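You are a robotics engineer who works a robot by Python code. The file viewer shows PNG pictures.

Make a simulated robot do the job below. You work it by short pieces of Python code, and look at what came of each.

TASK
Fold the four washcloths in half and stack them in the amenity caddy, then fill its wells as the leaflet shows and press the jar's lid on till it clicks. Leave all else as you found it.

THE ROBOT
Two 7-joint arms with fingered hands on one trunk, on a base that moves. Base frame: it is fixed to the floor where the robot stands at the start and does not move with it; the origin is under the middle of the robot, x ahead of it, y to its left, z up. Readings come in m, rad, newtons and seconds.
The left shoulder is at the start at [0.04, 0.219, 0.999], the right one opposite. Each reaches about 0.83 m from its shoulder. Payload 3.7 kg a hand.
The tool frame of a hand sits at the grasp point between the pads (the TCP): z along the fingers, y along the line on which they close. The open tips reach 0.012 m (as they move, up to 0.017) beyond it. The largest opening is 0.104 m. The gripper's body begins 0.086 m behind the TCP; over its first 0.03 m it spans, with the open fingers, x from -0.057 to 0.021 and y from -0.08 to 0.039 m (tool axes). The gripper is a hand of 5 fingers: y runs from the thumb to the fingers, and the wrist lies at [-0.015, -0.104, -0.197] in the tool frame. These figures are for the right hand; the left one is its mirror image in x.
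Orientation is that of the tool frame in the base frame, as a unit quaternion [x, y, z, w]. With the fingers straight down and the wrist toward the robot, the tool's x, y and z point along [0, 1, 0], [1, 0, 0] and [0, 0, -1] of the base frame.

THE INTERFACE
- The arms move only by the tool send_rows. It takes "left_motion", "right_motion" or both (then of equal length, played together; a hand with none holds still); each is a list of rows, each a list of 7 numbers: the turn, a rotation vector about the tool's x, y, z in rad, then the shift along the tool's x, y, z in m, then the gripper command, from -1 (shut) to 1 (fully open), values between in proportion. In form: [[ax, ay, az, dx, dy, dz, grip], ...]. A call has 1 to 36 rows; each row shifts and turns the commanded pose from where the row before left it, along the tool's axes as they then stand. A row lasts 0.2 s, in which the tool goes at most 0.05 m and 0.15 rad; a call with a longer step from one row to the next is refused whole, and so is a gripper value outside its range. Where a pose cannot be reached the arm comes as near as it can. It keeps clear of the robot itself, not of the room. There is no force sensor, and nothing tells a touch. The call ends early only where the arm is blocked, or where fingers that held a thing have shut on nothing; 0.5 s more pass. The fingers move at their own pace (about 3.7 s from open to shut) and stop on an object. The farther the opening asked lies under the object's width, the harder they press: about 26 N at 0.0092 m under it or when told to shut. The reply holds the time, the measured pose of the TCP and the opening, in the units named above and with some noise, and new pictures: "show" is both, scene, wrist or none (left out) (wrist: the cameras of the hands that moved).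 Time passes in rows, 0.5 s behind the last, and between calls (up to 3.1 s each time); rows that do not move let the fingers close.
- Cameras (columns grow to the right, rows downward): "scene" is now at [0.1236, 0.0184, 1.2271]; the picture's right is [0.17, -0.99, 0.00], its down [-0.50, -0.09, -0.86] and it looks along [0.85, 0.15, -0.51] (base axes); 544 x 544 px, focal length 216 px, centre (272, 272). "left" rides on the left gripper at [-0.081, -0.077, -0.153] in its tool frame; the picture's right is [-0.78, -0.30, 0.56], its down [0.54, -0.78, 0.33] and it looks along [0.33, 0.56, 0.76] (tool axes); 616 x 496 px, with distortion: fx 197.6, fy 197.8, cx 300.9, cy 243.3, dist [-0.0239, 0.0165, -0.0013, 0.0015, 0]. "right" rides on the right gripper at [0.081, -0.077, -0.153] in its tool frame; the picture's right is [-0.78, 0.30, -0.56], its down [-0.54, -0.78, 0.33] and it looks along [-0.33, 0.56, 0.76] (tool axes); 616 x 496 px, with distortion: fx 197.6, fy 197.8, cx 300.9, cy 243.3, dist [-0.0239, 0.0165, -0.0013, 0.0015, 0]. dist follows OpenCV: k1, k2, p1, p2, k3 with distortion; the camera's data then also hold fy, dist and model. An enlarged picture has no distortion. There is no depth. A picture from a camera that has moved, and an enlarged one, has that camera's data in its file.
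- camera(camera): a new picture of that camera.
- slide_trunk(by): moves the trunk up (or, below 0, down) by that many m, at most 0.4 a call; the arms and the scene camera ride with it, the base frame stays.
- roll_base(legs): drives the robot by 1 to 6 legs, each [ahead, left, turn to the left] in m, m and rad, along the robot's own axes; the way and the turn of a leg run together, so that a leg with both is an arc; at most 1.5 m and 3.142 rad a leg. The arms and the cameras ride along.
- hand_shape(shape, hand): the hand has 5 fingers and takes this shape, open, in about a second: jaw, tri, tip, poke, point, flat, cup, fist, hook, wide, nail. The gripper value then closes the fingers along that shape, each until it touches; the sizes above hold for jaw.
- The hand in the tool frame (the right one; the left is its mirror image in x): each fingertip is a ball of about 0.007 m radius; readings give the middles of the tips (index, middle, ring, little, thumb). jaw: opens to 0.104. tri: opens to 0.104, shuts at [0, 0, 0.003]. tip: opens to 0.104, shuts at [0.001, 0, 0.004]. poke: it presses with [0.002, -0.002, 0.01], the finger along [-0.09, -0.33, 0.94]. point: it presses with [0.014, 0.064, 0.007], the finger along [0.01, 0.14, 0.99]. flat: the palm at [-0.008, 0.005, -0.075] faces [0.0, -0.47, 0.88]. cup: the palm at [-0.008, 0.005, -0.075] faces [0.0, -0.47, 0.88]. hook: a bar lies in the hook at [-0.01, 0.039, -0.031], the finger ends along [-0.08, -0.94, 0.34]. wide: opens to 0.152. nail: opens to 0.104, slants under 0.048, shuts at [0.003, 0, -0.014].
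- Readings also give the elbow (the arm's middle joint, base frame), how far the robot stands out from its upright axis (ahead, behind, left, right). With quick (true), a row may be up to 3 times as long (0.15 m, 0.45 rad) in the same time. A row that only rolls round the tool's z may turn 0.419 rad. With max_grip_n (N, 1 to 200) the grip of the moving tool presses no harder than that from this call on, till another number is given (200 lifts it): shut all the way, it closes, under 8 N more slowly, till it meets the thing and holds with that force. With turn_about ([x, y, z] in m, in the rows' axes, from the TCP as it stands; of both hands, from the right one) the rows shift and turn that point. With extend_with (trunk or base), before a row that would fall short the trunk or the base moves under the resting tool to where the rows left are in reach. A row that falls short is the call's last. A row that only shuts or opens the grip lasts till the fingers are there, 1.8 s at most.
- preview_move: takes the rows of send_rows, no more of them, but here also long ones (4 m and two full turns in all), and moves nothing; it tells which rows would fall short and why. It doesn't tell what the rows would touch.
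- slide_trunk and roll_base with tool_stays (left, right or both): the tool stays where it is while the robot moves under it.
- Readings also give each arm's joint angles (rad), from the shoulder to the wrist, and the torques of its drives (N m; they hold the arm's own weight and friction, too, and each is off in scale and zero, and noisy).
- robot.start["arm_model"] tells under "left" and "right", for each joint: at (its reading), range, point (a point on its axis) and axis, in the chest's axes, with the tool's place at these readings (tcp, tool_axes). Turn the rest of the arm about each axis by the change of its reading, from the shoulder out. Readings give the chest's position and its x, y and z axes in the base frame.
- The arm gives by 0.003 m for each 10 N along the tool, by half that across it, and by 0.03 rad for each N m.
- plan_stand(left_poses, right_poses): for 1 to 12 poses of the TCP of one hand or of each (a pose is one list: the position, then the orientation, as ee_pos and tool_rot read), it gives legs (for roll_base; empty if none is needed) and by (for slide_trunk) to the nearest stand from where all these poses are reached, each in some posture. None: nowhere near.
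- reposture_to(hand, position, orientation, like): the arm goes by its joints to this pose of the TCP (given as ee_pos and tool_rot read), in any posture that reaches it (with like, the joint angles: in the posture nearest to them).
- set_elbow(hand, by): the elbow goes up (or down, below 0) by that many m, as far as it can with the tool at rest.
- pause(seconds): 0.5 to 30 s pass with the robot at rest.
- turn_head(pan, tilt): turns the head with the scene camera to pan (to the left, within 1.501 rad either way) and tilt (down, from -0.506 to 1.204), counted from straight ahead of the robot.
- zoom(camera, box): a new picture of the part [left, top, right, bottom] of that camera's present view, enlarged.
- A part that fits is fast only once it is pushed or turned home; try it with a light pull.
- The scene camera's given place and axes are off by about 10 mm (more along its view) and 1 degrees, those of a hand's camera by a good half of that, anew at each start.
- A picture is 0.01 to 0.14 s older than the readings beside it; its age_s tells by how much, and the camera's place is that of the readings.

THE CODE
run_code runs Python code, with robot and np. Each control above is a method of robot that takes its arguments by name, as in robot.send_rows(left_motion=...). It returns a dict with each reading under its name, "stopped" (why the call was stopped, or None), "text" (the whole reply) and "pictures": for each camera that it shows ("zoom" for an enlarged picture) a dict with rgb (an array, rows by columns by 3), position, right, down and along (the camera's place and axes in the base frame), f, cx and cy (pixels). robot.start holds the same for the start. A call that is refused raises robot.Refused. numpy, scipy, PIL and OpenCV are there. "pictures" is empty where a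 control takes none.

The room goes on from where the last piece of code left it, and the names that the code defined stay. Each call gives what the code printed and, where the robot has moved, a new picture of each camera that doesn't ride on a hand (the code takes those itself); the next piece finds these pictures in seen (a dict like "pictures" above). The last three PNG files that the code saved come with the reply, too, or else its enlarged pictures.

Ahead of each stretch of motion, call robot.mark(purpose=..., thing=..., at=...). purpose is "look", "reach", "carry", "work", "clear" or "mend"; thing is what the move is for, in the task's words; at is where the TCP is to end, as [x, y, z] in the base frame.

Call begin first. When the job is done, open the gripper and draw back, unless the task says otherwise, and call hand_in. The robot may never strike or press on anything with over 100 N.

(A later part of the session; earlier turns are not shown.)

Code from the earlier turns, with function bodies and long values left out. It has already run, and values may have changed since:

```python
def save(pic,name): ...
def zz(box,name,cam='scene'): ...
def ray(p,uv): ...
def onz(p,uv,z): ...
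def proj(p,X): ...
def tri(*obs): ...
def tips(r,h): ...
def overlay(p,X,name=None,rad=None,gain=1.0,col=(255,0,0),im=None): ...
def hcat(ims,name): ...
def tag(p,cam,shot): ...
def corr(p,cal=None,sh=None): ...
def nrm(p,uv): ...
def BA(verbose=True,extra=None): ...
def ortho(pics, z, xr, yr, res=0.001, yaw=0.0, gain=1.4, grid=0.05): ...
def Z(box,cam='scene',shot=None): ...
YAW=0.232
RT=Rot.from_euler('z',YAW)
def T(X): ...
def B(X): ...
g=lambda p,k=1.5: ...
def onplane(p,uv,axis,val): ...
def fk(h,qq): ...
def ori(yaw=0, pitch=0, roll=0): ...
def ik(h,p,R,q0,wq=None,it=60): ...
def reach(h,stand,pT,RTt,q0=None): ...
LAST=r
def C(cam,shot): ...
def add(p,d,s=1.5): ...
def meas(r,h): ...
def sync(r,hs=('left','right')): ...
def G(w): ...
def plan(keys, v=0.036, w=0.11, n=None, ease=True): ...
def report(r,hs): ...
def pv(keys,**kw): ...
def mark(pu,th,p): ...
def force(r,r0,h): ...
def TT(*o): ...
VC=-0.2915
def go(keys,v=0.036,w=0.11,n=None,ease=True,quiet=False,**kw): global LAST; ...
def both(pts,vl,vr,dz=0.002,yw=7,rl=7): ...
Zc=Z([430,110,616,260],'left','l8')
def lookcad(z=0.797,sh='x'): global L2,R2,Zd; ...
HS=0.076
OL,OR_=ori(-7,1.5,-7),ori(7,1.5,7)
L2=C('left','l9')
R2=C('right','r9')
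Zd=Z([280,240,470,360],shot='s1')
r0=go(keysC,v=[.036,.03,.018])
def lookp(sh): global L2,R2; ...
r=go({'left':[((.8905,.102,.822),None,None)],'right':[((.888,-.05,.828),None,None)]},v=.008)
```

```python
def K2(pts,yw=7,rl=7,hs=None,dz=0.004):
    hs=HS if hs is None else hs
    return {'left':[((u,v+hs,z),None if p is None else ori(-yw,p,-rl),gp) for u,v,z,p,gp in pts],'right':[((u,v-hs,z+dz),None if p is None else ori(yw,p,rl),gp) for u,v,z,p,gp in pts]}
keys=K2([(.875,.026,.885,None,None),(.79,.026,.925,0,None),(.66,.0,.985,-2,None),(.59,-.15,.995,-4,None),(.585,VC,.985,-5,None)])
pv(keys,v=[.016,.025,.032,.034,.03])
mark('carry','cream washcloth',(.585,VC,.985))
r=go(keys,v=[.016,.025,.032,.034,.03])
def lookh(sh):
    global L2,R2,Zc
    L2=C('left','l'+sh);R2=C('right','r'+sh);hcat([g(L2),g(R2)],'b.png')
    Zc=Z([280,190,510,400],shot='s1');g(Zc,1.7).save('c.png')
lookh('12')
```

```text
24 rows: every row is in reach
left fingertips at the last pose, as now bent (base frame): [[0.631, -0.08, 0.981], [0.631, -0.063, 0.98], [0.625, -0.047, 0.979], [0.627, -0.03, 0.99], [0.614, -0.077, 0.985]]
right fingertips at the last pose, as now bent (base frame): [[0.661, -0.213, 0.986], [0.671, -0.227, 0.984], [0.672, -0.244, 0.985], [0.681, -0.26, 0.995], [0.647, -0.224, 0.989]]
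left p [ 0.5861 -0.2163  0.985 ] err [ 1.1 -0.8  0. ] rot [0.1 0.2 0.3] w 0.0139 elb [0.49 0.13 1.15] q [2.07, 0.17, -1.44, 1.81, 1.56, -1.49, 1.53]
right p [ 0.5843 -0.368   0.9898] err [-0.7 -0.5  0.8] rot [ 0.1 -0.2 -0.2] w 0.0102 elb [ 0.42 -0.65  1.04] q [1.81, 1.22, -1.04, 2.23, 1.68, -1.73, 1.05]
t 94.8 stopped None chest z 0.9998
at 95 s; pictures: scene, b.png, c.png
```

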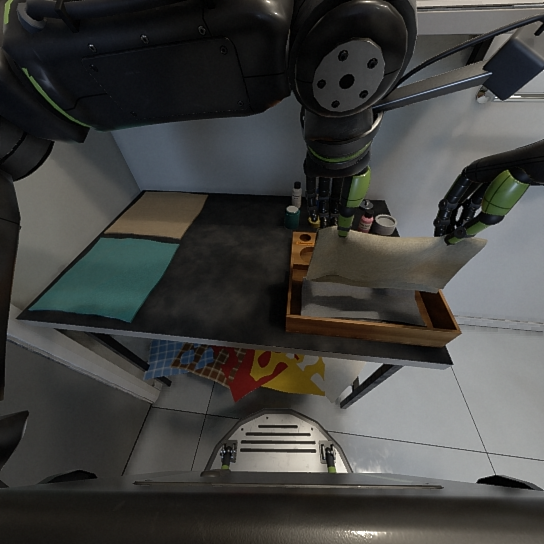

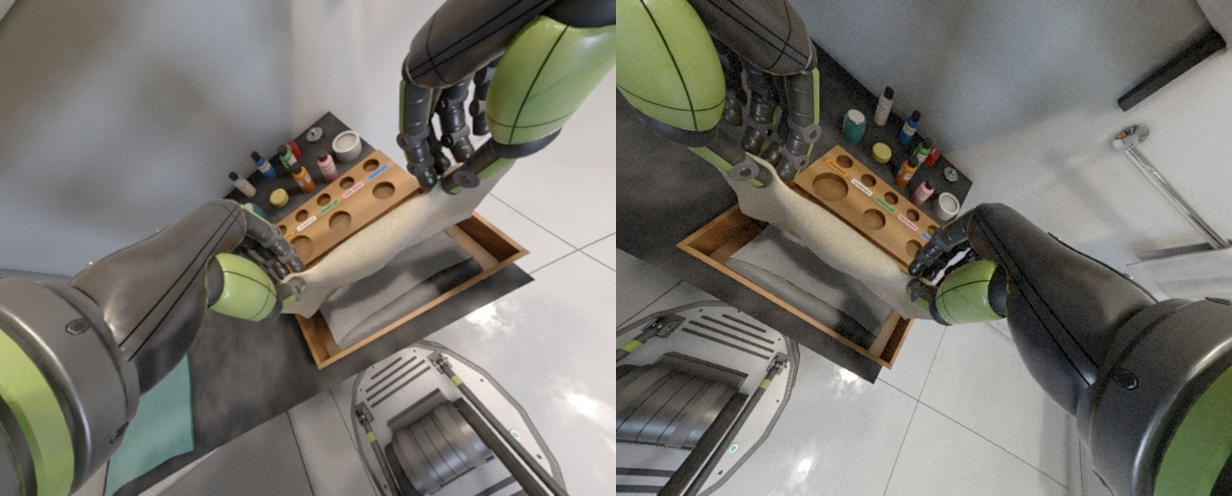

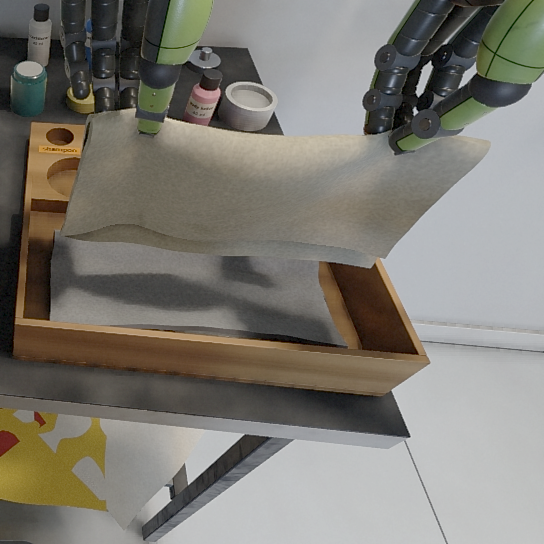

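```python
print(TT((Zc,(387,258)),(L2,(470,217))),TT((Zc,(60,237)),(R2,(127,211))))
print([onplane(Zc,(371,268),1,v) for v in (-.405,-.41)])
print([onplane(Zc,(230,240),0,u) for u in (.56,.575,.59)],[onplane(Zc,(230,254),0,u) for u in (.56,.575,.59)])
```

```text
(array([ 0.5696, -0.4092,  0.8866]), [0.0014, 0.0014]) (array([ 0.574 , -0.1715,  0.8778]), [0.0014, 0.0014])
[array([ 0.5676, -0.405 ,  0.8753]), array([ 0.5724, -0.41  ,  0.8692])]
[array([ 0.56  , -0.2909,  0.9047]), array([ 0.575 , -0.2999,  0.8869]), array([ 0.59  , -0.309 ,  0.8691])] [array([ 0.56  , -0.2963,  0.8887]), array([ 0.575 , -0.3058,  0.8699]), array([ 0.59  , -0.3152,  0.8511])]
at 95 s; pictures: none, as the robot has not moved
```

```python
keys=K2([(.562,VC,.957,-9,None),(.543,VC,.928,-11,None),(.566,VC,.909,-10,None),(.597,VC,.881,-9,None),(.623,VC,.849,-5,None),(.641,VC,.822,0,None)])
pv(keys,v=[.02,.015,.013,.013,.013,.013])
mark('carry','cream washcloth',(.641,VC,.822))
r=go(keys,v=[.02,.015,.013,.013,.013,.013])
lookcad(0.805)
```

```text
19 rows: every row is in reach
left fingertips at the last pose, as now bent (base frame): [[0.685, -0.067, 0.819], [0.685, -0.05, 0.818], [0.679, -0.033, 0.817], [0.681, -0.017, 0.828], [0.668, -0.064, 0.822]]
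right fingertips at the last pose, as now bent (base frame): [[0.716, -0.2, 0.823], [0.724, -0.215, 0.822], [0.725, -0.232, 0.823], [0.733, -0.248, 0.833], [0.703, -0.212, 0.826]]
left p [ 0.6411 -0.2154  0.8212] err [ 0.1  0.1 -0.8] rot [0.1 0.1 0. ] w 0.0139 elb [0.53 0.13 1.07] q [1.81, 0.16, -1.74, 1.89, 1.09, -1.25, 1.68]
right p [ 0.6398 -0.3676  0.8265] err [-1.2 -0.1  0.5] rot [ 0.1 -0.1  0.2] w 0.0102 elb [ 0.39 -0.67  0.99] q [1.37, 1.34, -1.26, 2.34, 1.13, -1.23, 1.06]
t 99.3 stopped None chest z 0.9988
at 99 s; pictures: scene, b.png, c.png, o.png
```

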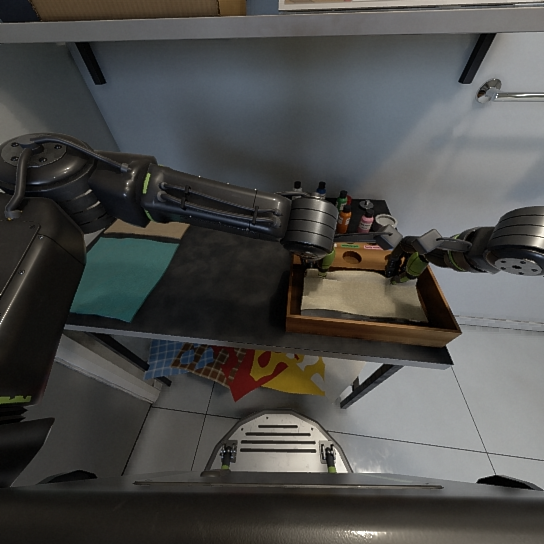

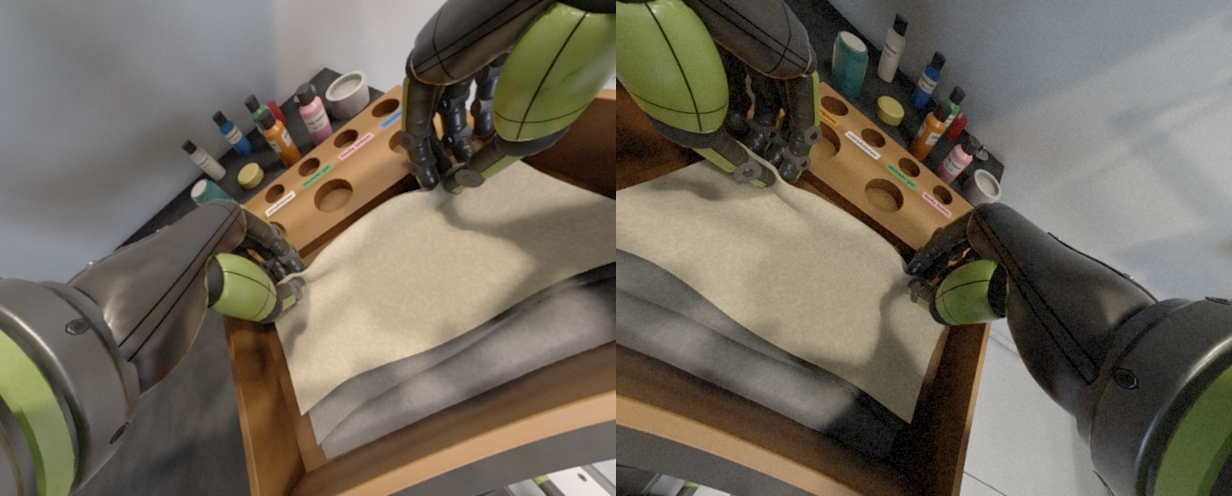

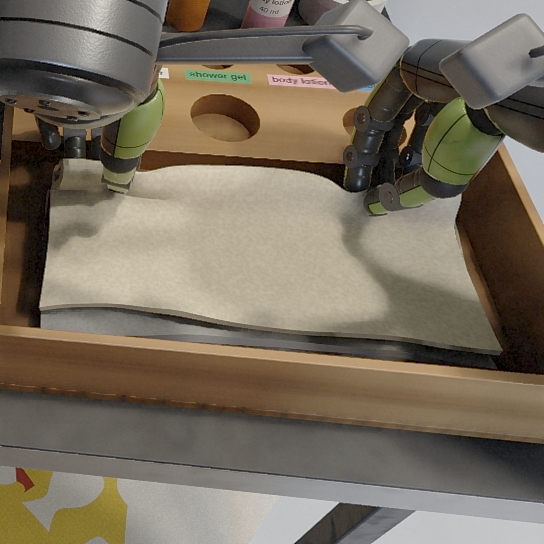

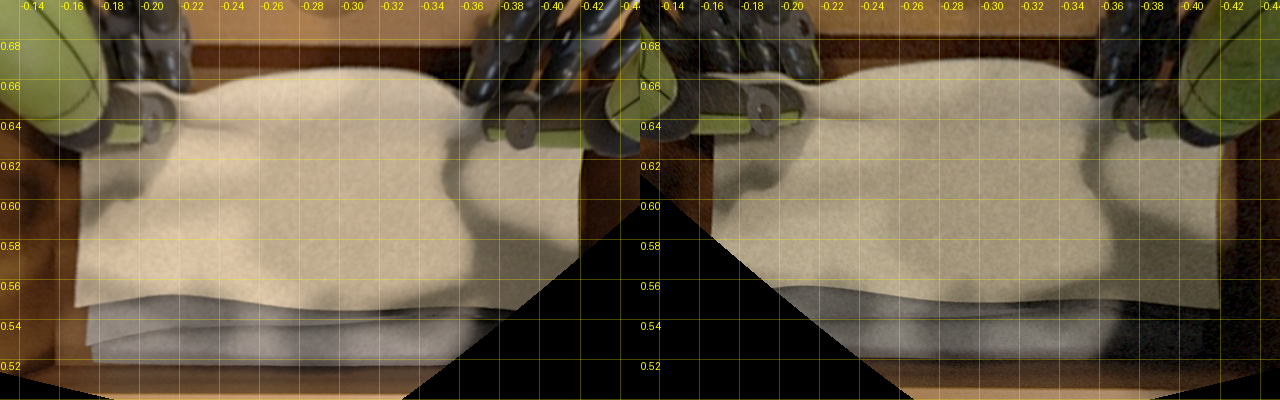

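```python
Za=Z([260,220,616,496],'left','lx');Zb=Z([0,220,356,496],'right','rx');hcat([g(Za,1.8),g(Zb,1.8)],'a.png')
Ze=Z([292,262,352,322],shot='s1');Zf=Z([378,275,438,335],shot='s1');hcat([g(Ze,1.8),g(Zf,1.8)],'b.png')
print(TT((Zd,(40,307)),(L2,(301,415))),TT((Zd,(502,351)),(R2,(295,422))))
print('grey left corner',T(onz(corr(L2),(318,445),0.799)))
```

```text
(array([ 0.5474, -0.1708,  0.812 ]), [0.0007, 0.0007]) (array([ 0.5474, -0.4172,  0.8094]), [0.0005, 0.0005])
grey left corner [ 0.5262 -0.1698  0.799 ]
at 99 s; pictures: a.png, b.png
```

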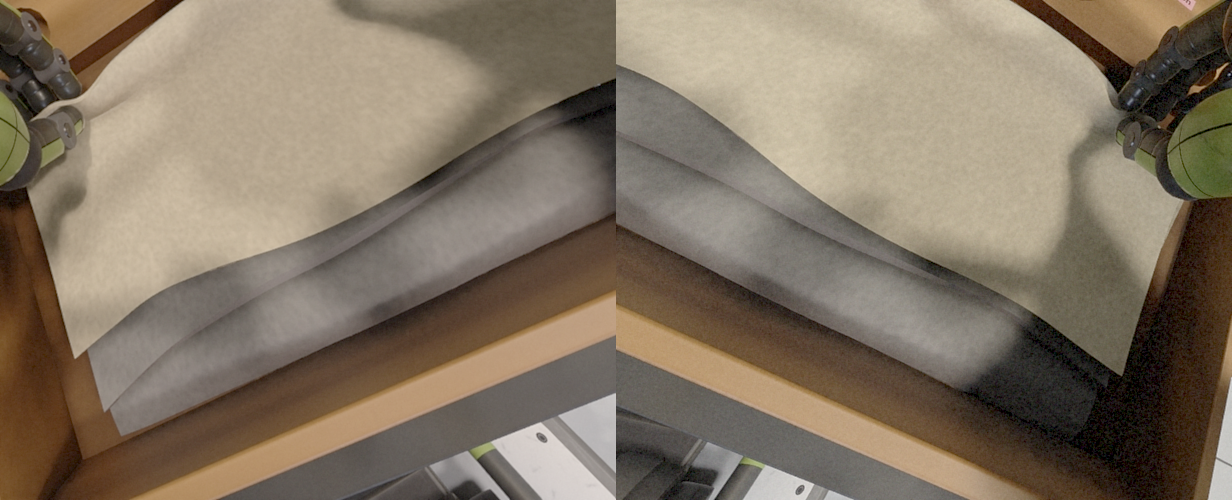

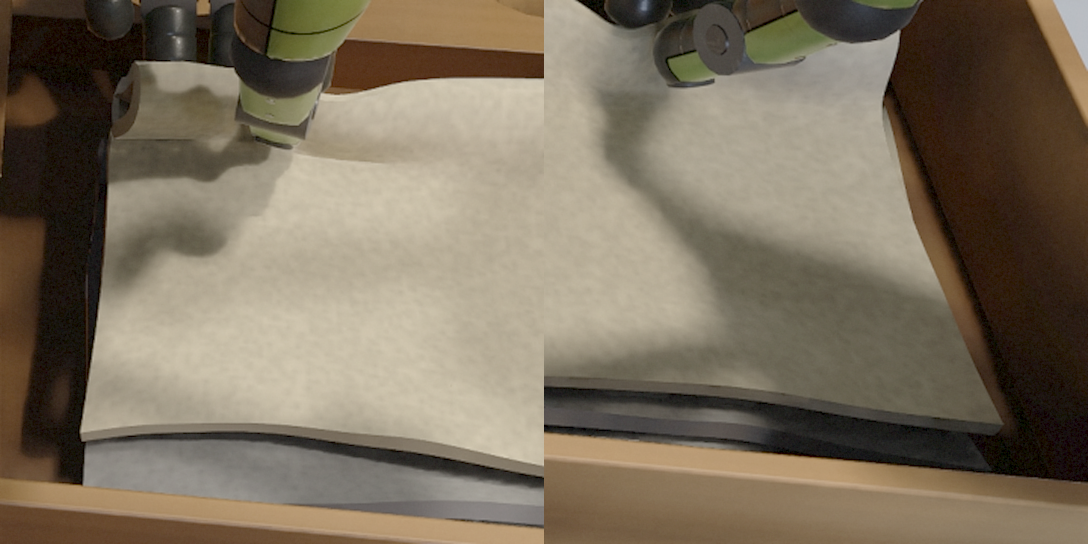

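```python
mark('mend','cream washcloth',(.62,VC,.895))
r=go(K2([(.635,VC,.86,-3,None),(.62,VC,.893,-7,None)]),v=.016)
lookcad(0.805)
Ze=Z([292,262,352,322],shot='s1');Zf=Z([378,275,438,335],shot='s1');hcat([g(Ze,1.8),g(Zf,1.8)],'o.png')
```

```text
left p [ 0.62   -0.2158  0.8922] err [-0.  -0.3 -0.8] rot [0.1 0.3 0.3] w 0.0139 elb [0.52 0.13 1.11] q [1.92, 0.17, -1.6, 1.82, 1.4, -1.35, 1.54]
right p [ 0.6186 -0.3678  0.8977] err [-1.4 -0.3  0.7] rot [ 0.3 -0.1 -0. ] w 0.0099 elb [ 0.41 -0.66  1.01] q [1.6, 1.28, -1.19, 2.26, 1.46, -1.49, 1.01]
t 100.9 stopped None chest z 0.9997
at 101 s; pictures: scene, b.png, c.png, o.png
```

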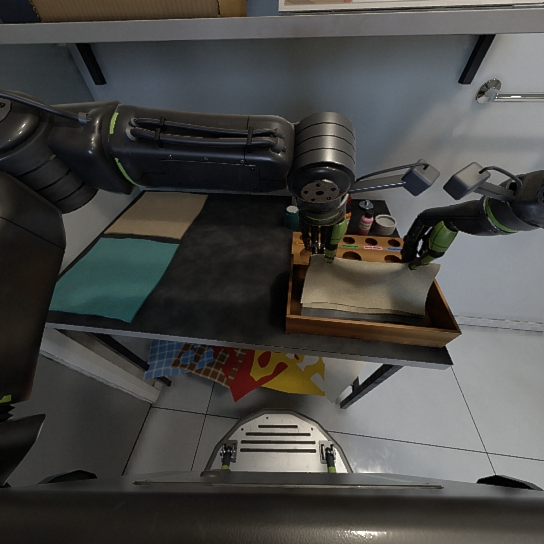

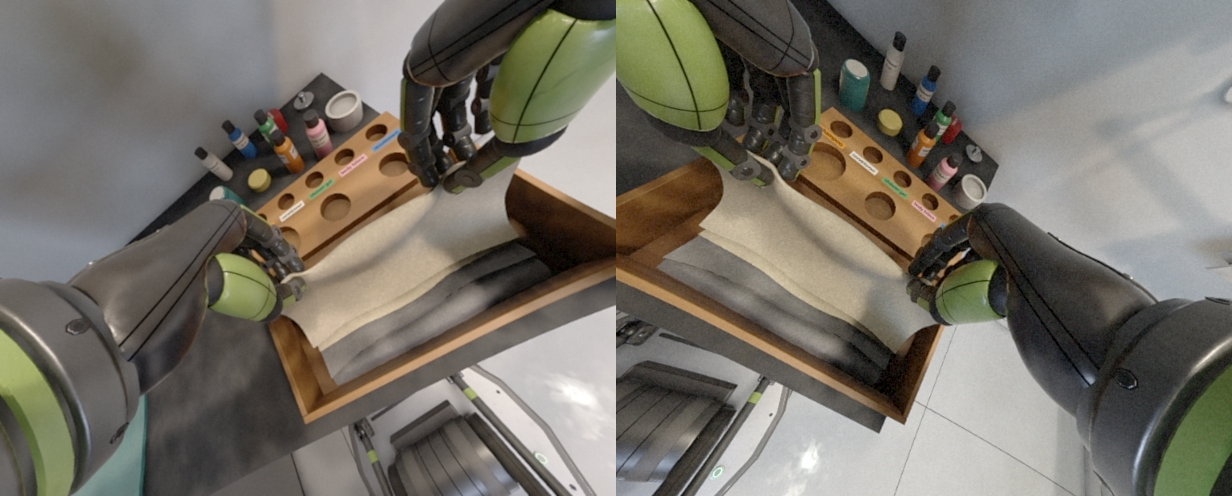

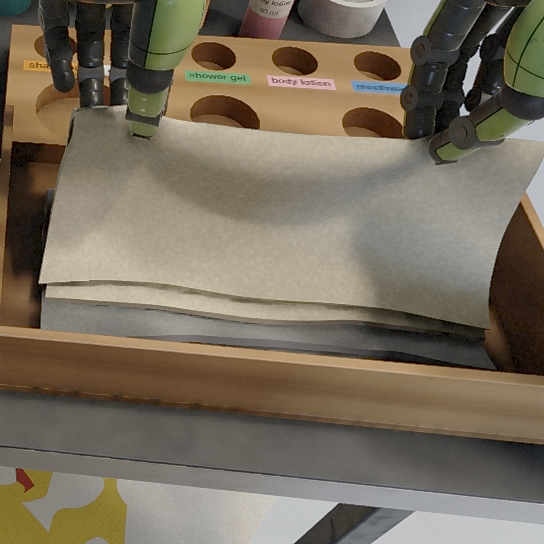

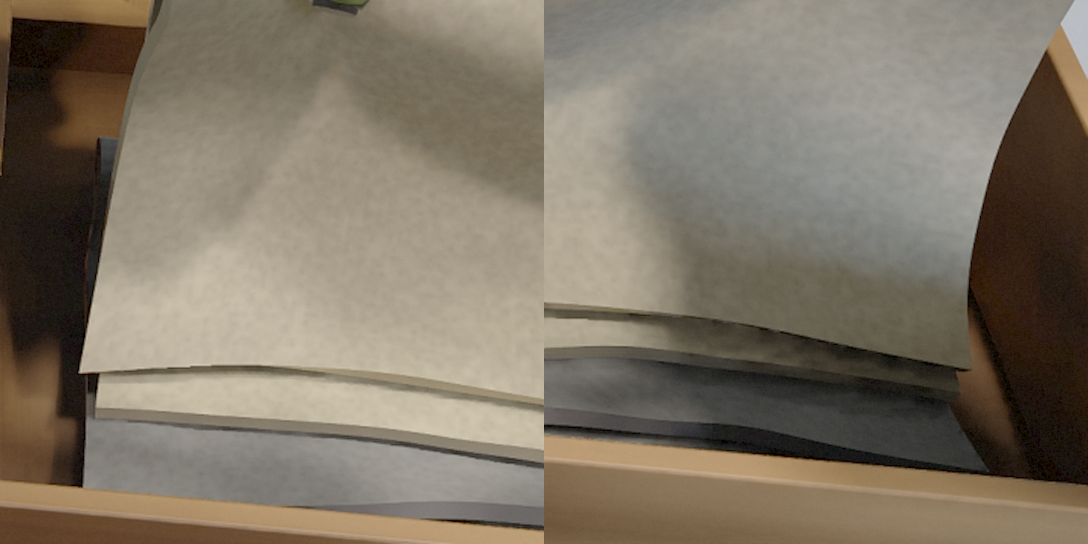

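```python
print(T(onz(corr(Ze),(97,413),0.802)),T(onz(corr(Zf),(414,396),0.802)))
keys=K2([(.585,VC,.917,-10,None),(.535,VC,.92,-12,None),(.535,VC,.917,-12,None),(.549,VC,.902,-11,None),(.584,VC,.875,-9,None),(.612,VC,.848,-5,None),(.637,VC,.822,0,None)])
pv(keys,v=[.018,.018,.002,.012,.013,.013,.013])
r=go(keys,v=[.018,.018,.002,.012,.013,.013,.013])
lookcad(0.805)
```

```text
[ 0.5601 -0.1745  0.802 ] [ 0.5585 -0.4156  0.802 ]
20 rows: every row is in reach
left fingertips at the last pose, as now bent (base frame): [[0.681, -0.068, 0.819], [0.681, -0.051, 0.818], [0.675, -0.034, 0.817], [0.677, -0.018, 0.828], [0.664, -0.065, 0.822]]
right fingertips at the last pose, as now bent (base frame): [[0.712, -0.201, 0.823], [0.72, -0.216, 0.822], [0.721, -0.233, 0.823], [0.729, -0.249, 0.833], [0.699, -0.213, 0.826]]
left p [ 0.6369 -0.2156  0.8211] err [-0.1 -0.1 -0.9] rot [0.2 0.3 0. ] w 0.0139 elb [0.53 0.13 1.07] q [1.82, 0.16, -1.75, 1.9, 1.09, -1.25, 1.7]
right p [ 0.6356 -0.3677  0.8263] err [-1.4 -0.2  0.3] rot [-0.2  0.1  0.1] w 0.0099 elb [ 0.39 -0.67  0.99] q [1.38, 1.35, -1.27, 2.35, 1.13, -1.24, 1.07]
t 105.6 stopped None chest z 0.9992
at 106 s; pictures: scene, b.png, c.png, o.png
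```

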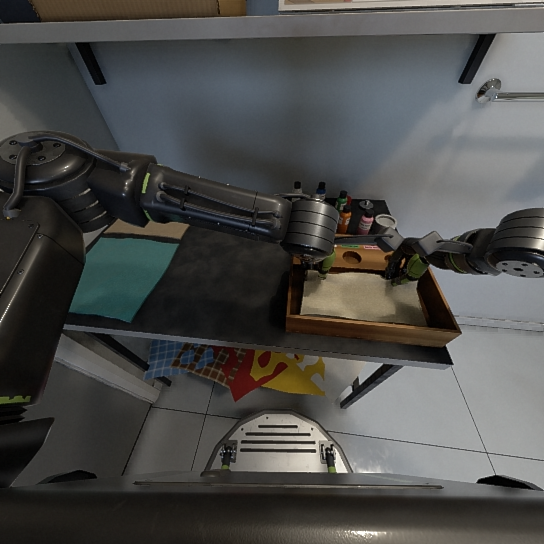

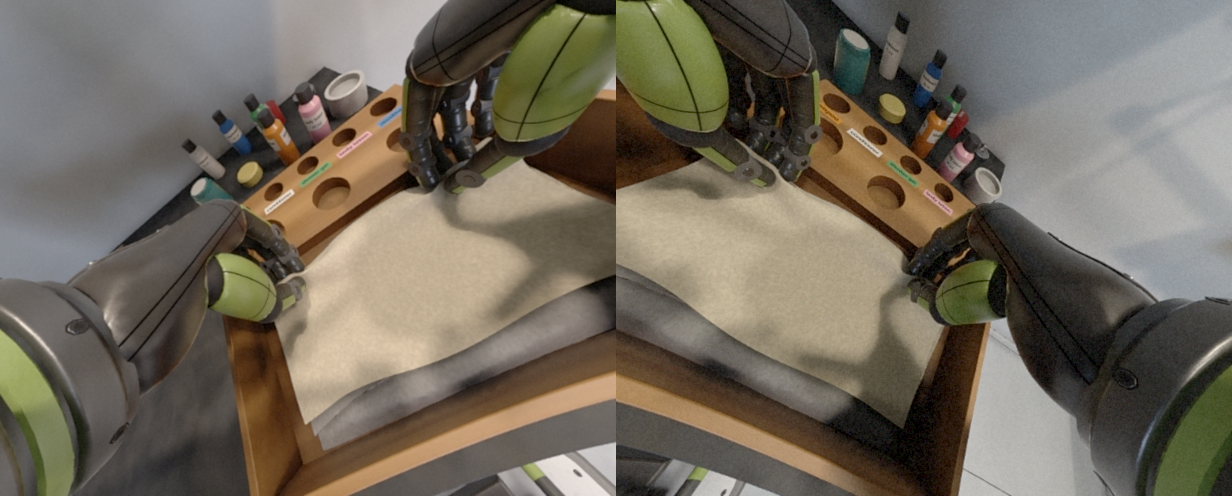

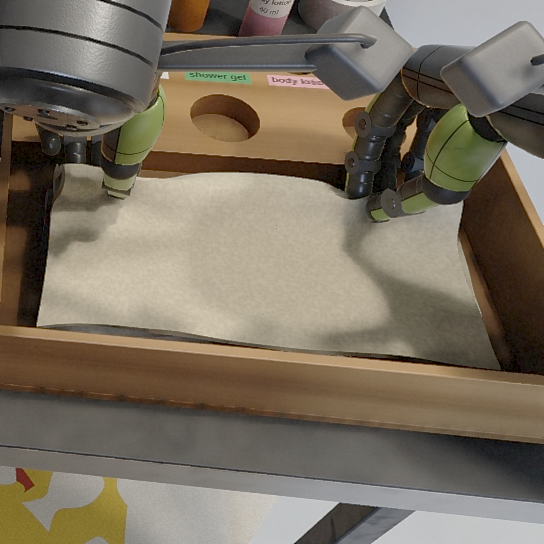

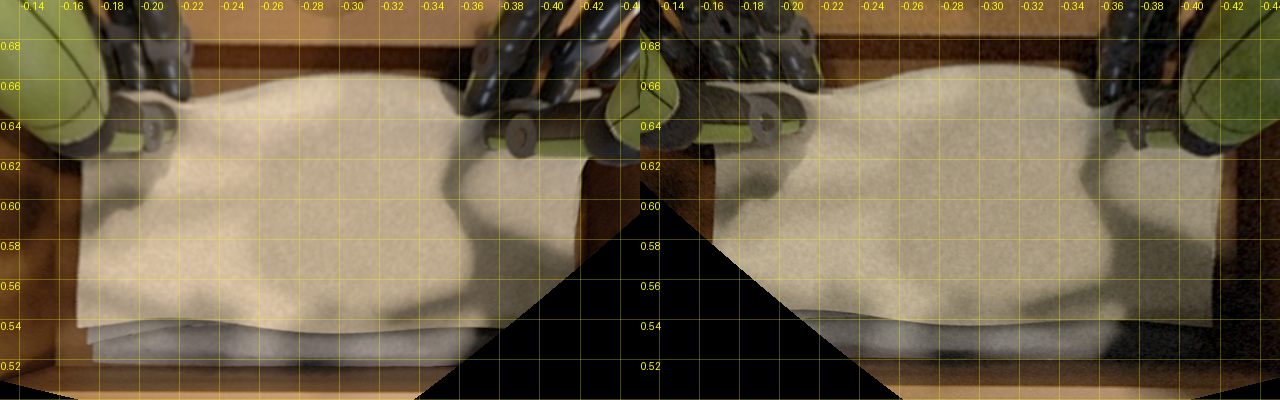

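```python
print(TT((Zd,(37,326)),(L2,(306,425))))
Ze=Z([292,262,352,322],shot='s1');Zf=Z([350,280,430,335],shot='s1');hcat([g(Ze,1.8),g(Zf,1.8)],'b.png')
Za=Z([270,330,430,470],'left','lx');Zb=Z([180,320,340,460],'right','rx');hcat([g(Za,1.8),g(Zb,1.8)],'a.png')
```

```text
(array([ 0.5367, -0.1702,  0.8086]), [0.0014, 0.0014])
at 106 s; pictures: b.png, a.png
```

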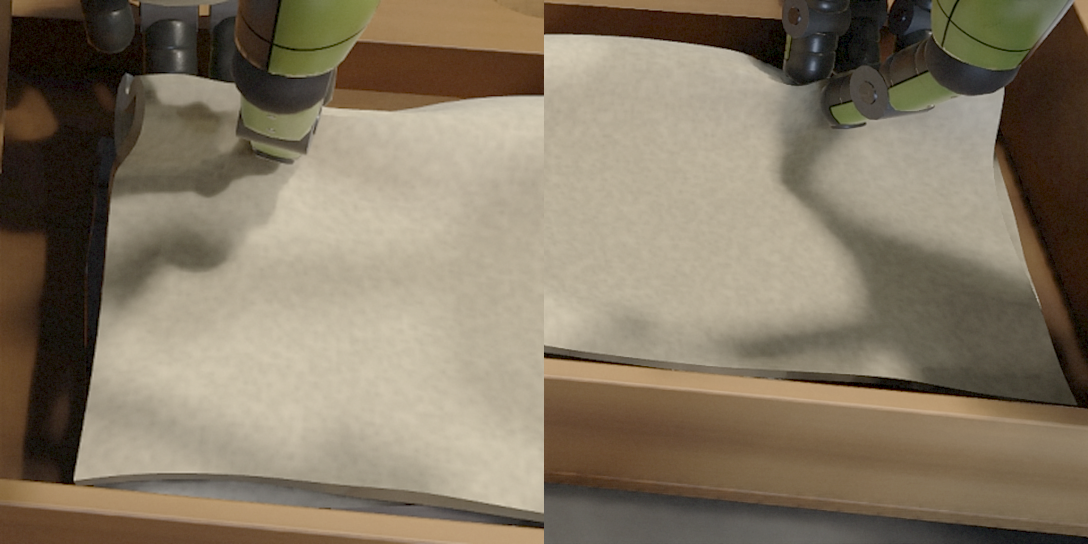

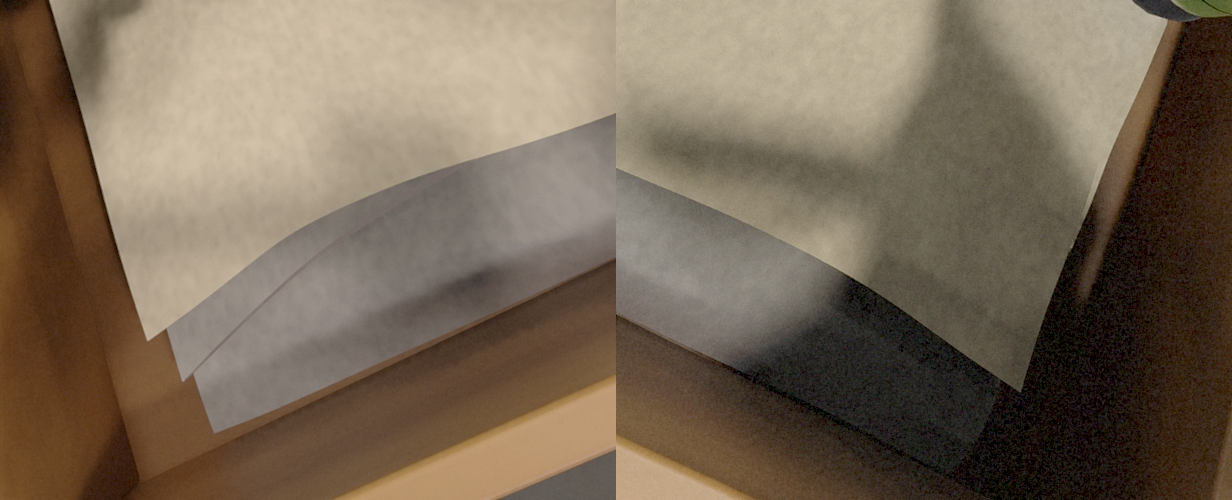

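```python
for vc in (0.13,0.10,0.07):
    q,e,el,wr=reach('right',(.207,-.1575,.096,1.0),(.623,vc-HS,.797),OR_,LAST['right_joint angles']);print(vc,np.round(q,2),round(e,4),el)
mark('clear','cream washcloth',(.65,VC,.89))
r=go(K2([(.639,VC,.821,None,G(.017)),(.645,VC,.825,None,G(.034)),(.647,VC,.838,None,G(.038))]),n=[2,3,2])
mark('reach','teal washcloth',(.623,.215,.792))
keys={'left':[((.647,VC+HS+.005,.885),OL,G(.046)),((.63,.0,.90),None,G(.052)),((.623,.19,.85),None,None),((.623,.213,.803),None,None)],
      'right':[((.647,VC-HS+.005,.889),OR_,G(.046)),((.635,-.26,.915),None,G(.052)),((.63,-.18,.915),None,None),((.63,-.16,.915),None,None)]}
pv(keys,v=[.025,.04,.04,.018])
r0=go(keys,v=[.025,.04,.04,.018])
L2=C('left','l13');R2=C('right','r13');hcat([g(L2),g(R2)],'b.png')
Zd=Z([280,240,470,360],shot='s1');g(Zd,1.8).save('c.png')
ortho([R2],0.807,(0.5,0.70),(-0.45,-0.13),res=0.0005,yaw=YAW,grid=0.02).save('o.png')
```

```text
0.13 [ 1.61 -0.12 -1.65  1.61  0.92 -1.49  1.8 ] 0.0 [ 0.5721 -0.2858  1.0112]
0.1 [ 1.62 -0.03 -1.66  1.73  0.93 -1.49  1.82] 0.0 [ 0.5785 -0.3141  1.0157]
0.07 [ 1.63  0.07 -1.67  1.83  0.92 -1.5   1.84] 0.0 [ 0.5824 -0.343   1.0184]
left p [ 0.6474 -0.2149  0.8374] err [ 0.4  0.6 -0.6] rot [0.1 0.3 0.1] w 0.038 elb [0.53 0.13 1.08] q [1.83, 0.16, -1.72, 1.86, 1.13, -1.26, 1.64]
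right p [ 0.646  -0.3676  0.842 ] err [-1.  -0.1  0. ] rot [-0.2  0.1  0.1] w 0.0383 elb [ 0.39 -0.66  0.99] q [1.41, 1.32, -1.24, 2.31, 1.18, -1.27, 1.04]
t 107.5 stopped None chest z 0.9992
16 rows: every row is in reach
left fingertips at the last pose, as now bent (base frame): [[0.582, 0.347, 0.801], [0.581, 0.364, 0.799], [0.579, 0.381, 0.8], [0.579, 0.397, 0.811], [0.529, 0.347, 0.8]]
right fingertips at the last pose, as now bent (base frame): [[0.671, 0.005, 0.913], [0.677, -0.011, 0.911], [0.684, -0.026, 0.913], [0.691, -0.042, 0.923], [0.623, -0.019, 0.912]]
left p [0.6249 0.0951 0.8862] err [   1.9 -117.9   83.2] rot [0.1 0.2 0. ] w 0.0512 elb [0.32 0.36 1.04] q [1.93, 1.18, -1.69, 2.18, 1.39, -1.13, 0.89]
right p [ 0.6311 -0.2191  0.9159] err [  1.1 -59.1   0.9] rot [-0.2 -0.1  0.1] w 0.0512 elb [ 0.53 -0.55  1.03] q [1.67, 0.77, -1.25, 2.26, 1.21, -1.64, 1.44]
t 110.3 stopped stopped in row 12 (left hand): the arm was blocked; the commanded pose is now the measured one chest z 0.9989
rques: [11.4, 0.41, 4.79, -1.85, -0.65, 0.24, -0.14]
right_elbow: [0.64, -0.4179, 1.03]
left joints allow a turn about the tool's z of: [3.491, -2.618]
right joints allow a turn about the tool's z of: [2.269, -4.014]
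trunk travel left (down, up): [-0.236, 0.235]
robot x, y, heading: [0.2336, -0.1062, 0.328]
stands out: [0.51, 0.42, 0.57, 0.5]
chest position: [0.2372, -0.1067, 0.9989]
chest axes: [[0.9453, 0.3261, -0.0008], [-0.3261, 0.9453, 0.0004], [0.0009, -0.0001, 1.0]]
head pan, tilt: [0.0, 0.85]
stopped in row 12 (left hand): the arm was blocked; the commanded pose is now the measured one
Traceback (most recent call last):
  File "code66", line 10, in <module>
    r0=go(keys,v=[.025,.04,.04,.018])
  File "code42", line 12, in go
    report(r,keys);print(r['text'][-600:]);raise RuntimeError('stopped: '+str(r['stopped']))
                                           ^^^^^^^^^^^^^^^^^^^^^^^^^^^^^^^^^^^^^^^^^^^^^^^^^
RuntimeError: stopped: stopped in row 12 (left hand): the arm was blocked; the commanded pose is now the measured one
at 110 s; pictures: scene
```

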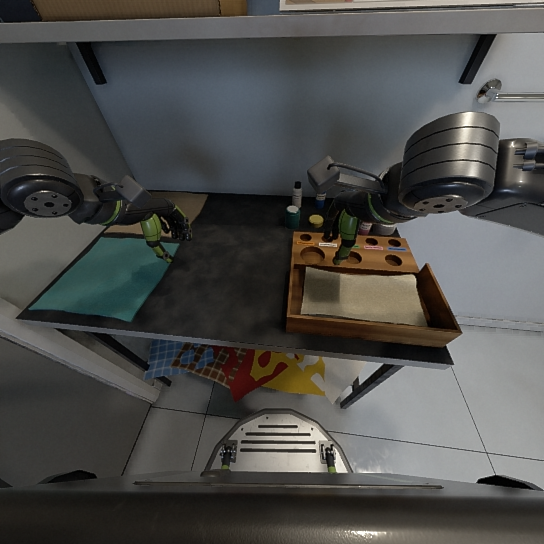

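```python
print(LAST['text'])
sync(LAST)
robot.mark(purpose='look',thing='what blocked the left elbow',at=[float(x) for x in LAST['left_ee_pos']])
r=robot.turn_head(pan=1.2,tilt=0.5)
Sw=tag(r['pictures']['scene'],'scene','sw');g(Sw,1.7).save('a.png')
```

```text
clock: 110.3
left_ee_pos: [0.5863, 0.2362, 0.8862]
left_tool_rot: [0.666, 0.743, -0.032, 0.052]
left_width: 0.0512
left_shape: jaw
left_fingertips: [[-0.0058, 0.0333, 0.0041], [0.0104, 0.0328, 0.0042], [0.0282, 0.0325, 0.0008], [0.0433, 0.0353, -0.0118], [0.0001, -0.0342, 0.0031]]
left_joint angles: [1.927, 1.185, -1.689, 2.178, 1.388, -1.126, 0.888]
left_joint torques: [9.68, -1.44, 6.94, -2.71, -0.53, 0.55, -0.03]
left_elbow: [0.2319, 0.4271, 1.045]
right_ee_pos: [0.6646, -0.0681, 0.9159]
right_tool_rot: [0.569, 0.82, 0.045, -0.041]
right_width: 0.0512
right_shape: jaw
right_fingertips: [[0.006, 0.0337, 0.0037], [-0.0111, 0.0331, 0.004], [-0.0283, 0.033, -0.0002], [-0.0425, 0.036, -0.0113], [-0.0005, -0.0341, 0.0029]]
right_joint angles: [1.67, 0.766, -1.253, 2.255, 1.213, -1.637, 1.443]
right_joint torques: [11.4, 0.41, 4.79, -1.85, -0.65, 0.24, -0.14]
right_elbow: [0.64, -0.4179, 1.03]
left joints allow a turn about the tool's z of: [3.491, -2.618]
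right joints allow a turn about the tool's z of: [2.269, -4.014]
trunk travel left (down, up): [-0.236, 0.235]
robot x, y, heading: [0.2336, -0.1062, 0.328]
stands out: [0.51, 0.42, 0.57, 0.5]
chest position: [0.2372, -0.1067, 0.9989]
chest axes: [[0.9453, 0.3261, -0.0008], [-0.3261, 0.9453, 0.0004], [0.0009, -0.0001, 1.0]]
head pan, tilt: [0.0, 0.85]
stopped in row 12 (left hand): the arm was blocked; the commanded pose is now the measured one
at 112 s; pictures: scene, a.png
```

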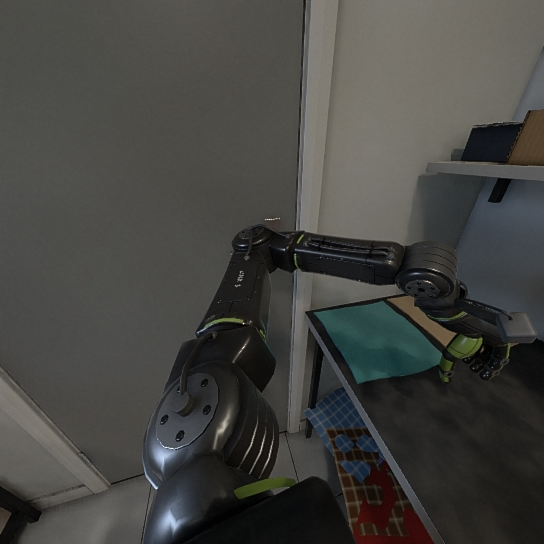

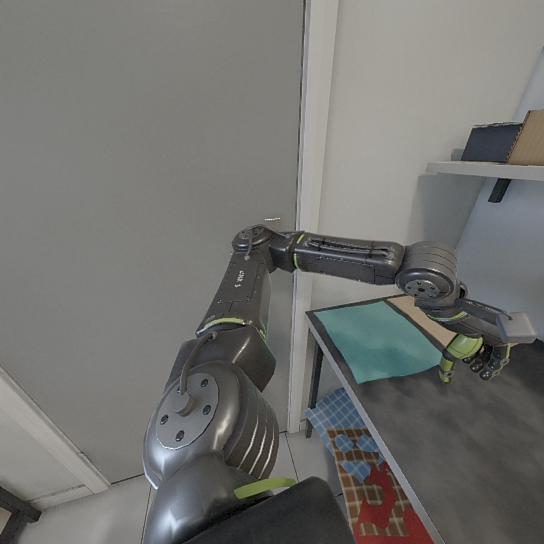

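```python
Zw=Z([215,185,325,295],shot='sw');g(Zw,1.8).save('a.png')
print([onplane(Sw,(272,219),1,v) for v in (0.42,0.44,0.475)])
```

```text
[array([0.3712, 0.42  , 1.0948]), array([0.3764, 0.44  , 1.0892]), array([0.3855, 0.475 , 1.0792])]
at 112 s; pictures: a.png
```

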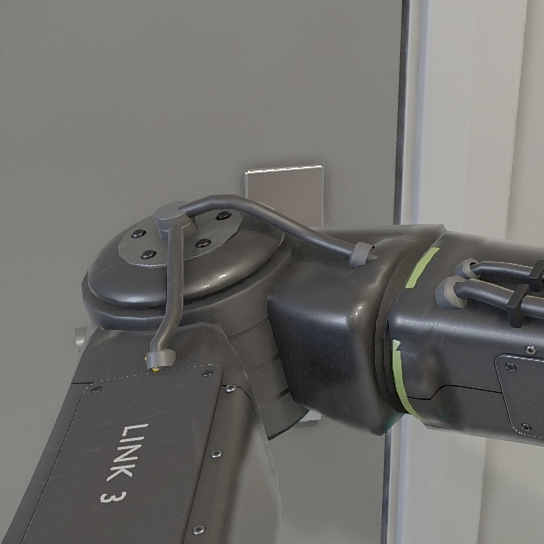

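```python
robot.mark(purpose='mend',thing='left elbow clear of the door handle',at=[float(x) for x in LAST['left_ee_pos']])
r=robot.set_elbow(hand='left',by=-0.18);LAST=r;report(r,['left']);print(r['text'][-300:])
Zw=Z([215,185,325,295],shot='sw');g(Zw,1.8).save('a.png')
```

```text
left p [0.6244 0.0962 0.8863] err [-0.5  1.1  0.1] rot [-0.2  0.   0.2] w 0.0512 elb [0.39 0.3  0.87] q [0.87, 0.79, -0.35, 2.18, 1.09, -1.8, 0.66]
t 114.4 stopped None chest z 0.9994
9, 1.03]
trunk travel left (down, up): [-0.236, 0.235]
robot x, y, heading: [0.2336, -0.1062, 0.328]
stands out: [0.51, 0.42, 0.52, 0.5]
chest position: [0.2373, -0.1058, 0.9994]
chest axes: [[0.9454, 0.3259, -0.0011], [-0.3259, 0.9454, -0.0004], [0.0009, 0.0007, 1.0]]
head pan, tilt: [1.199, 0.501]
at 114 s; pictures: scene, a.png
```

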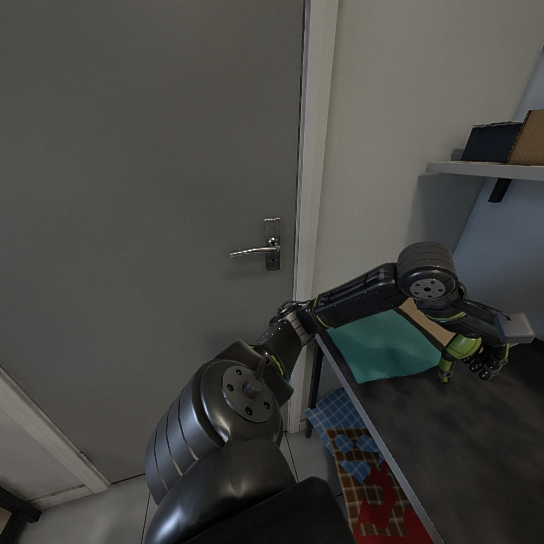

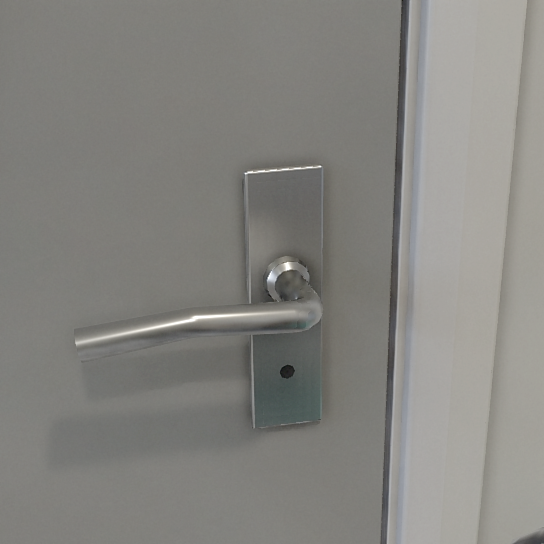

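```python
def predict(h,poses,r=None):
    r=LAST if r is None else r
    Rc=np.array(r['chest axes']).T;pc=np.array(r['chest position']);q=np.array(r[h+'_joint angles']);out=[]
    for p,R,_ in poses[1:]:
        q,e,P=ik(h,Rc.T@(B(p)-pc),Rc.T@(RT*R).as_matrix(),q,None,8);out.append(np.r_[T(Rc@P[3]+pc),e,q])
    return np.array(out)
sync(LAST,['left'])
r=robot.turn_head(pan=0.0,tilt=0.85)
keys={'left':[((.623,.19,.845),OL,None),((.623,.213,.803),None,None)],'right':[((.63,-.18,.915),None,None),((.63,-.17,.915),None,None)]}
print(np.round(predict('left',plan(keys,v=[.03,.018])[1]['left']),2))
mark('reach','teal washcloth',(.623,.213,.792))
r0=go(keys,v=[.03,.018])
r=go({'left':[((.623,.213,.7912),None,None)]},n=[2]);print(force(r,r0,'left'))
L2=C('left','l13');R2=C('right','r13');hcat([g(L2),g(R2)],'b.png')
ortho([R2],0.807,(0.5,0.70),(-0.45,-0.13),res=0.0005,yaw=YAW,grid=0.02).save('o.png')
```

```text
[[ 0.37  0.31  0.87  0.    0.81  0.84 -0.3   2.16  1.1  -1.75  0.6 ]
 [ 0.34  0.32  0.86  0.    0.72  0.91 -0.23  2.13  1.13 -1.68  0.52]
 [ 0.32  0.33  0.86  0.    0.63  0.97 -0.16  2.1   1.16 -1.61  0.44]
 [ 0.3   0.34  0.86  0.    0.55  1.   -0.11  2.07  1.18 -1.55  0.37]
 [ 0.29  0.34  0.86  0.    0.47  1.01 -0.07  2.05  1.17 -1.51  0.33]
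 [ 0.28  0.34  0.85  0.    0.4   1.02 -0.05  2.03  1.16 -1.46  0.3 ]
 [ 0.27  0.34  0.85  0.    0.36  1.01 -0.03  2.02  1.16 -1.43  0.27]]
left p [0.6246 0.2119 0.803 ] err [ 1.6 -1.1  0. ] rot [-0.   0.1 -0.5] w 0.0512 elb [0.27 0.35 0.87] q [0.39, 1.09, -0.1, 2.02, 1.2, -1.36, 0.3]
right p [ 0.6297 -0.171   0.9148] err [-0.3 -1.  -0.2] rot [-0.1  0.1  0. ] w 0.0512 elb [ 0.55 -0.51  1.03] q [1.68, 0.6, -1.28, 2.19, 1.17, -1.68, 1.53]
t 118.7 stopped None chest z 0.9988
left p [0.6243 0.2111 0.7931] err [ 1.3 -1.9  1.9] rot [ 0.  -0.  -0.5] w 0.0515 elb [0.27 0.35 0.86] q [0.36, 1.08, -0.1, 2.02, 1.18, -1.34, 0.3]
t 119.5 stopped None chest z 0.9989
[0.  0.1 2.1]
at 119 s; pictures: scene, b.png, o.png
```

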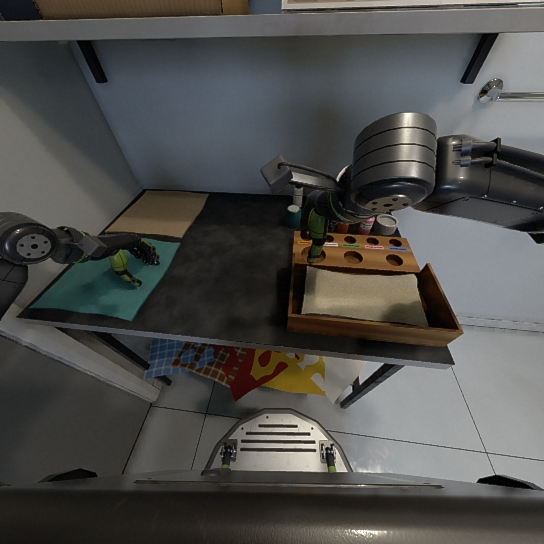

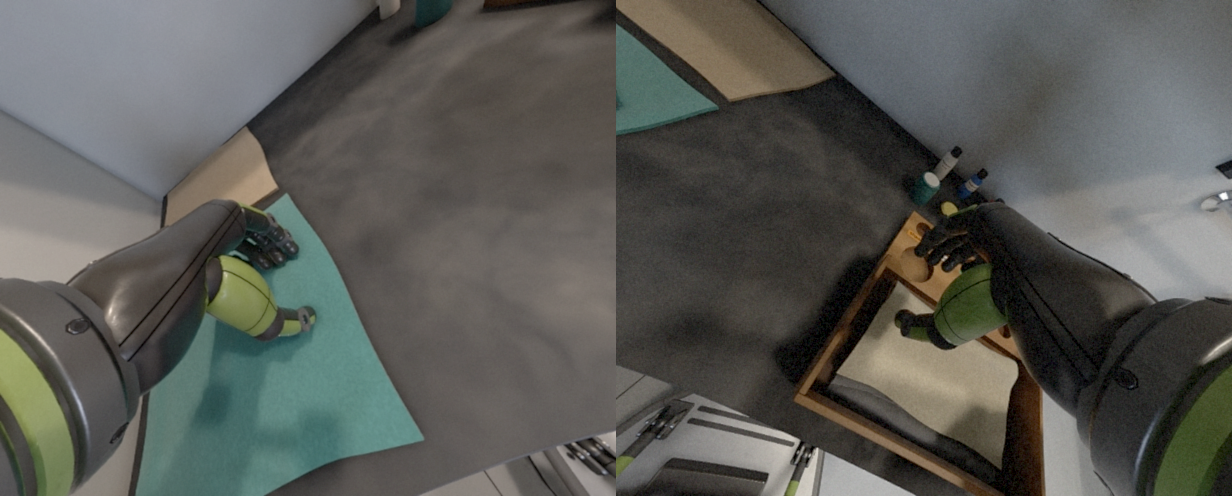

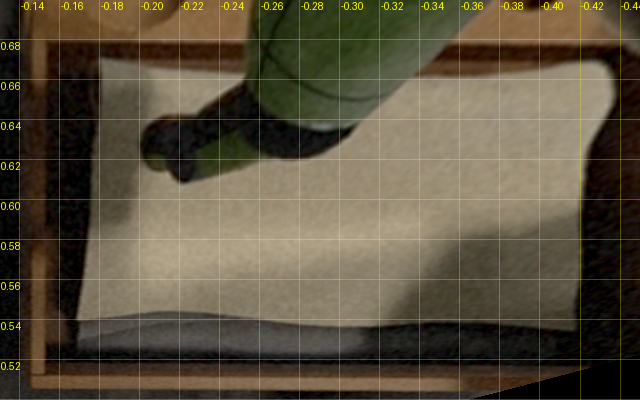

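```python
keys={'left':[((.623,.213,.7905),None,None),((.623,.013,.7905),None,None)]}
pr=predict('left',plan(keys,v=.018)[1]['left']);print(np.round(pr[::3],2),np.round(pr[-1],2))
d=np.hypot(np.maximum(0.475-pr[:,0],0),np.maximum(pr[:,2]-0.785,0));print(d.min())
if d.min()>0.085:
    mark('work','slide the teal washcloth clear of the wall',(.623,.013,.791))
    r=go(keys,v=.018);print(force(r,r0,'left'))
    Zt=Z([70,200,290,350],shot='s1');ortho([Zt],0.788,(0.45,0.8),(-0.12,0.45),res=0.0007,yaw=YAW,grid=0.02).save('o.png')
    L2=C('left','l14');R2=C('right','r14');hcat([g(L2),g(R2)],'b.png')
```

```text
[[ 0.26  0.35  0.86  0.    0.34  1.08 -0.1   2.02  1.18 -1.33  0.3 ]
 [ 0.28  0.34  0.86  0.    0.39  1.04 -0.16  2.08  1.11 -1.37  0.38]
 [ 0.31  0.32  0.84  0.    0.52  0.91 -0.32  2.19  0.97 -1.48  0.56]
 [ 0.36  0.29  0.82  0.    0.64  0.74 -0.49  2.25  0.82 -1.61  0.71]
 [ 0.38  0.26  0.81  0.    0.69  0.63 -0.59  2.26  0.73 -1.69  0.78]] [ 0.38  0.26  0.81  0.    0.69  0.63 -0.59  2.26  0.73 -1.69  0.78]
0.09333419658964066
left p [0.6243 0.0133 0.7931] err [1.3 0.3 2.6] rot [ 0.2 -0.1 -0.3] w 0.0521 elb [0.39 0.26 0.81] q [0.71, 0.63, -0.59, 2.26, 0.74, -1.7, 0.78]
t 122.4 stopped None chest z 0.9989
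[-8.3 17.4  4.9]
at 122 s; pictures: scene, o.png, b.png
```

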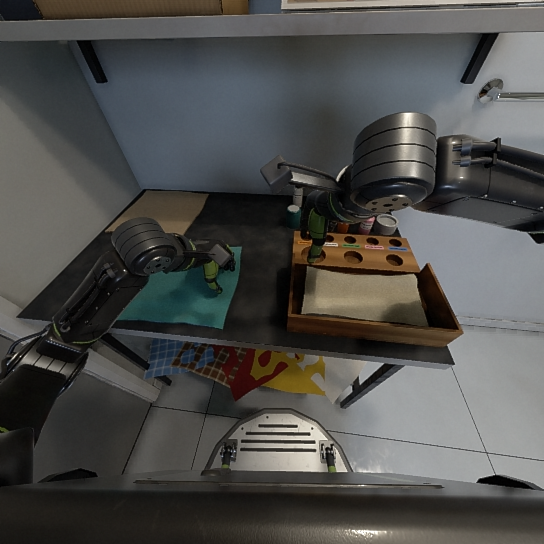

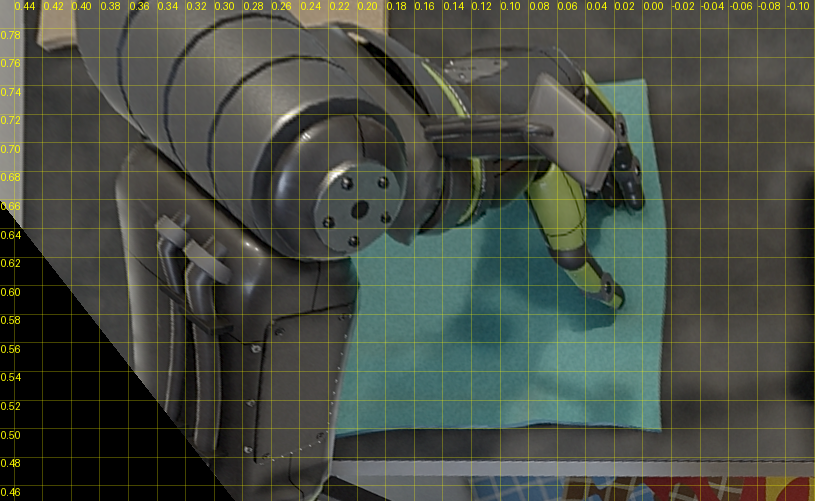

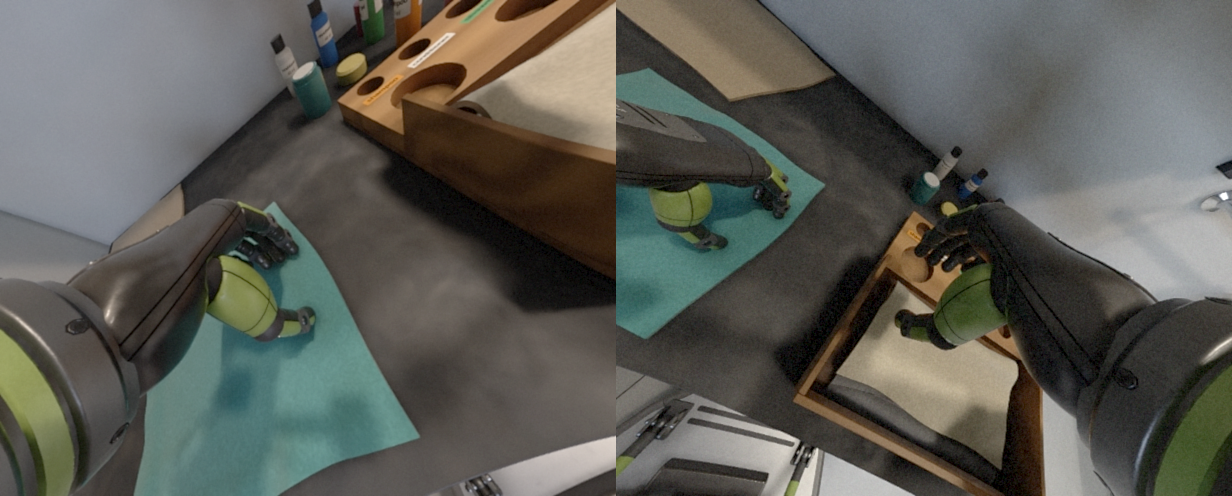

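```python
f=lambda p,uv:T(onz(corr(p),uv,0.7877))
print(f(L2,(419,436)),f(R2,(28,339)),'nr');print(f(L2,(274,202)),f(R2,(208,185)),'fr');print(f(R2,(33,68)),'fl')
Zb=Z([0,30,240,360],'right','r14');ortho([R2],0.788,(0.45,0.8),(-0.12,0.35),res=0.0007,yaw=YAW,grid=0.02).save('o.png')
```

```text
[ 0.4979 -0.0139  0.7877] [ 0.4999 -0.0104  0.7877] nr
[ 0.7435 -0.0017  0.7877] [0.7451 0.0002 0.7877] fr
[0.7303 0.2446 0.7877] fl
at 122 s; pictures: o.png
```

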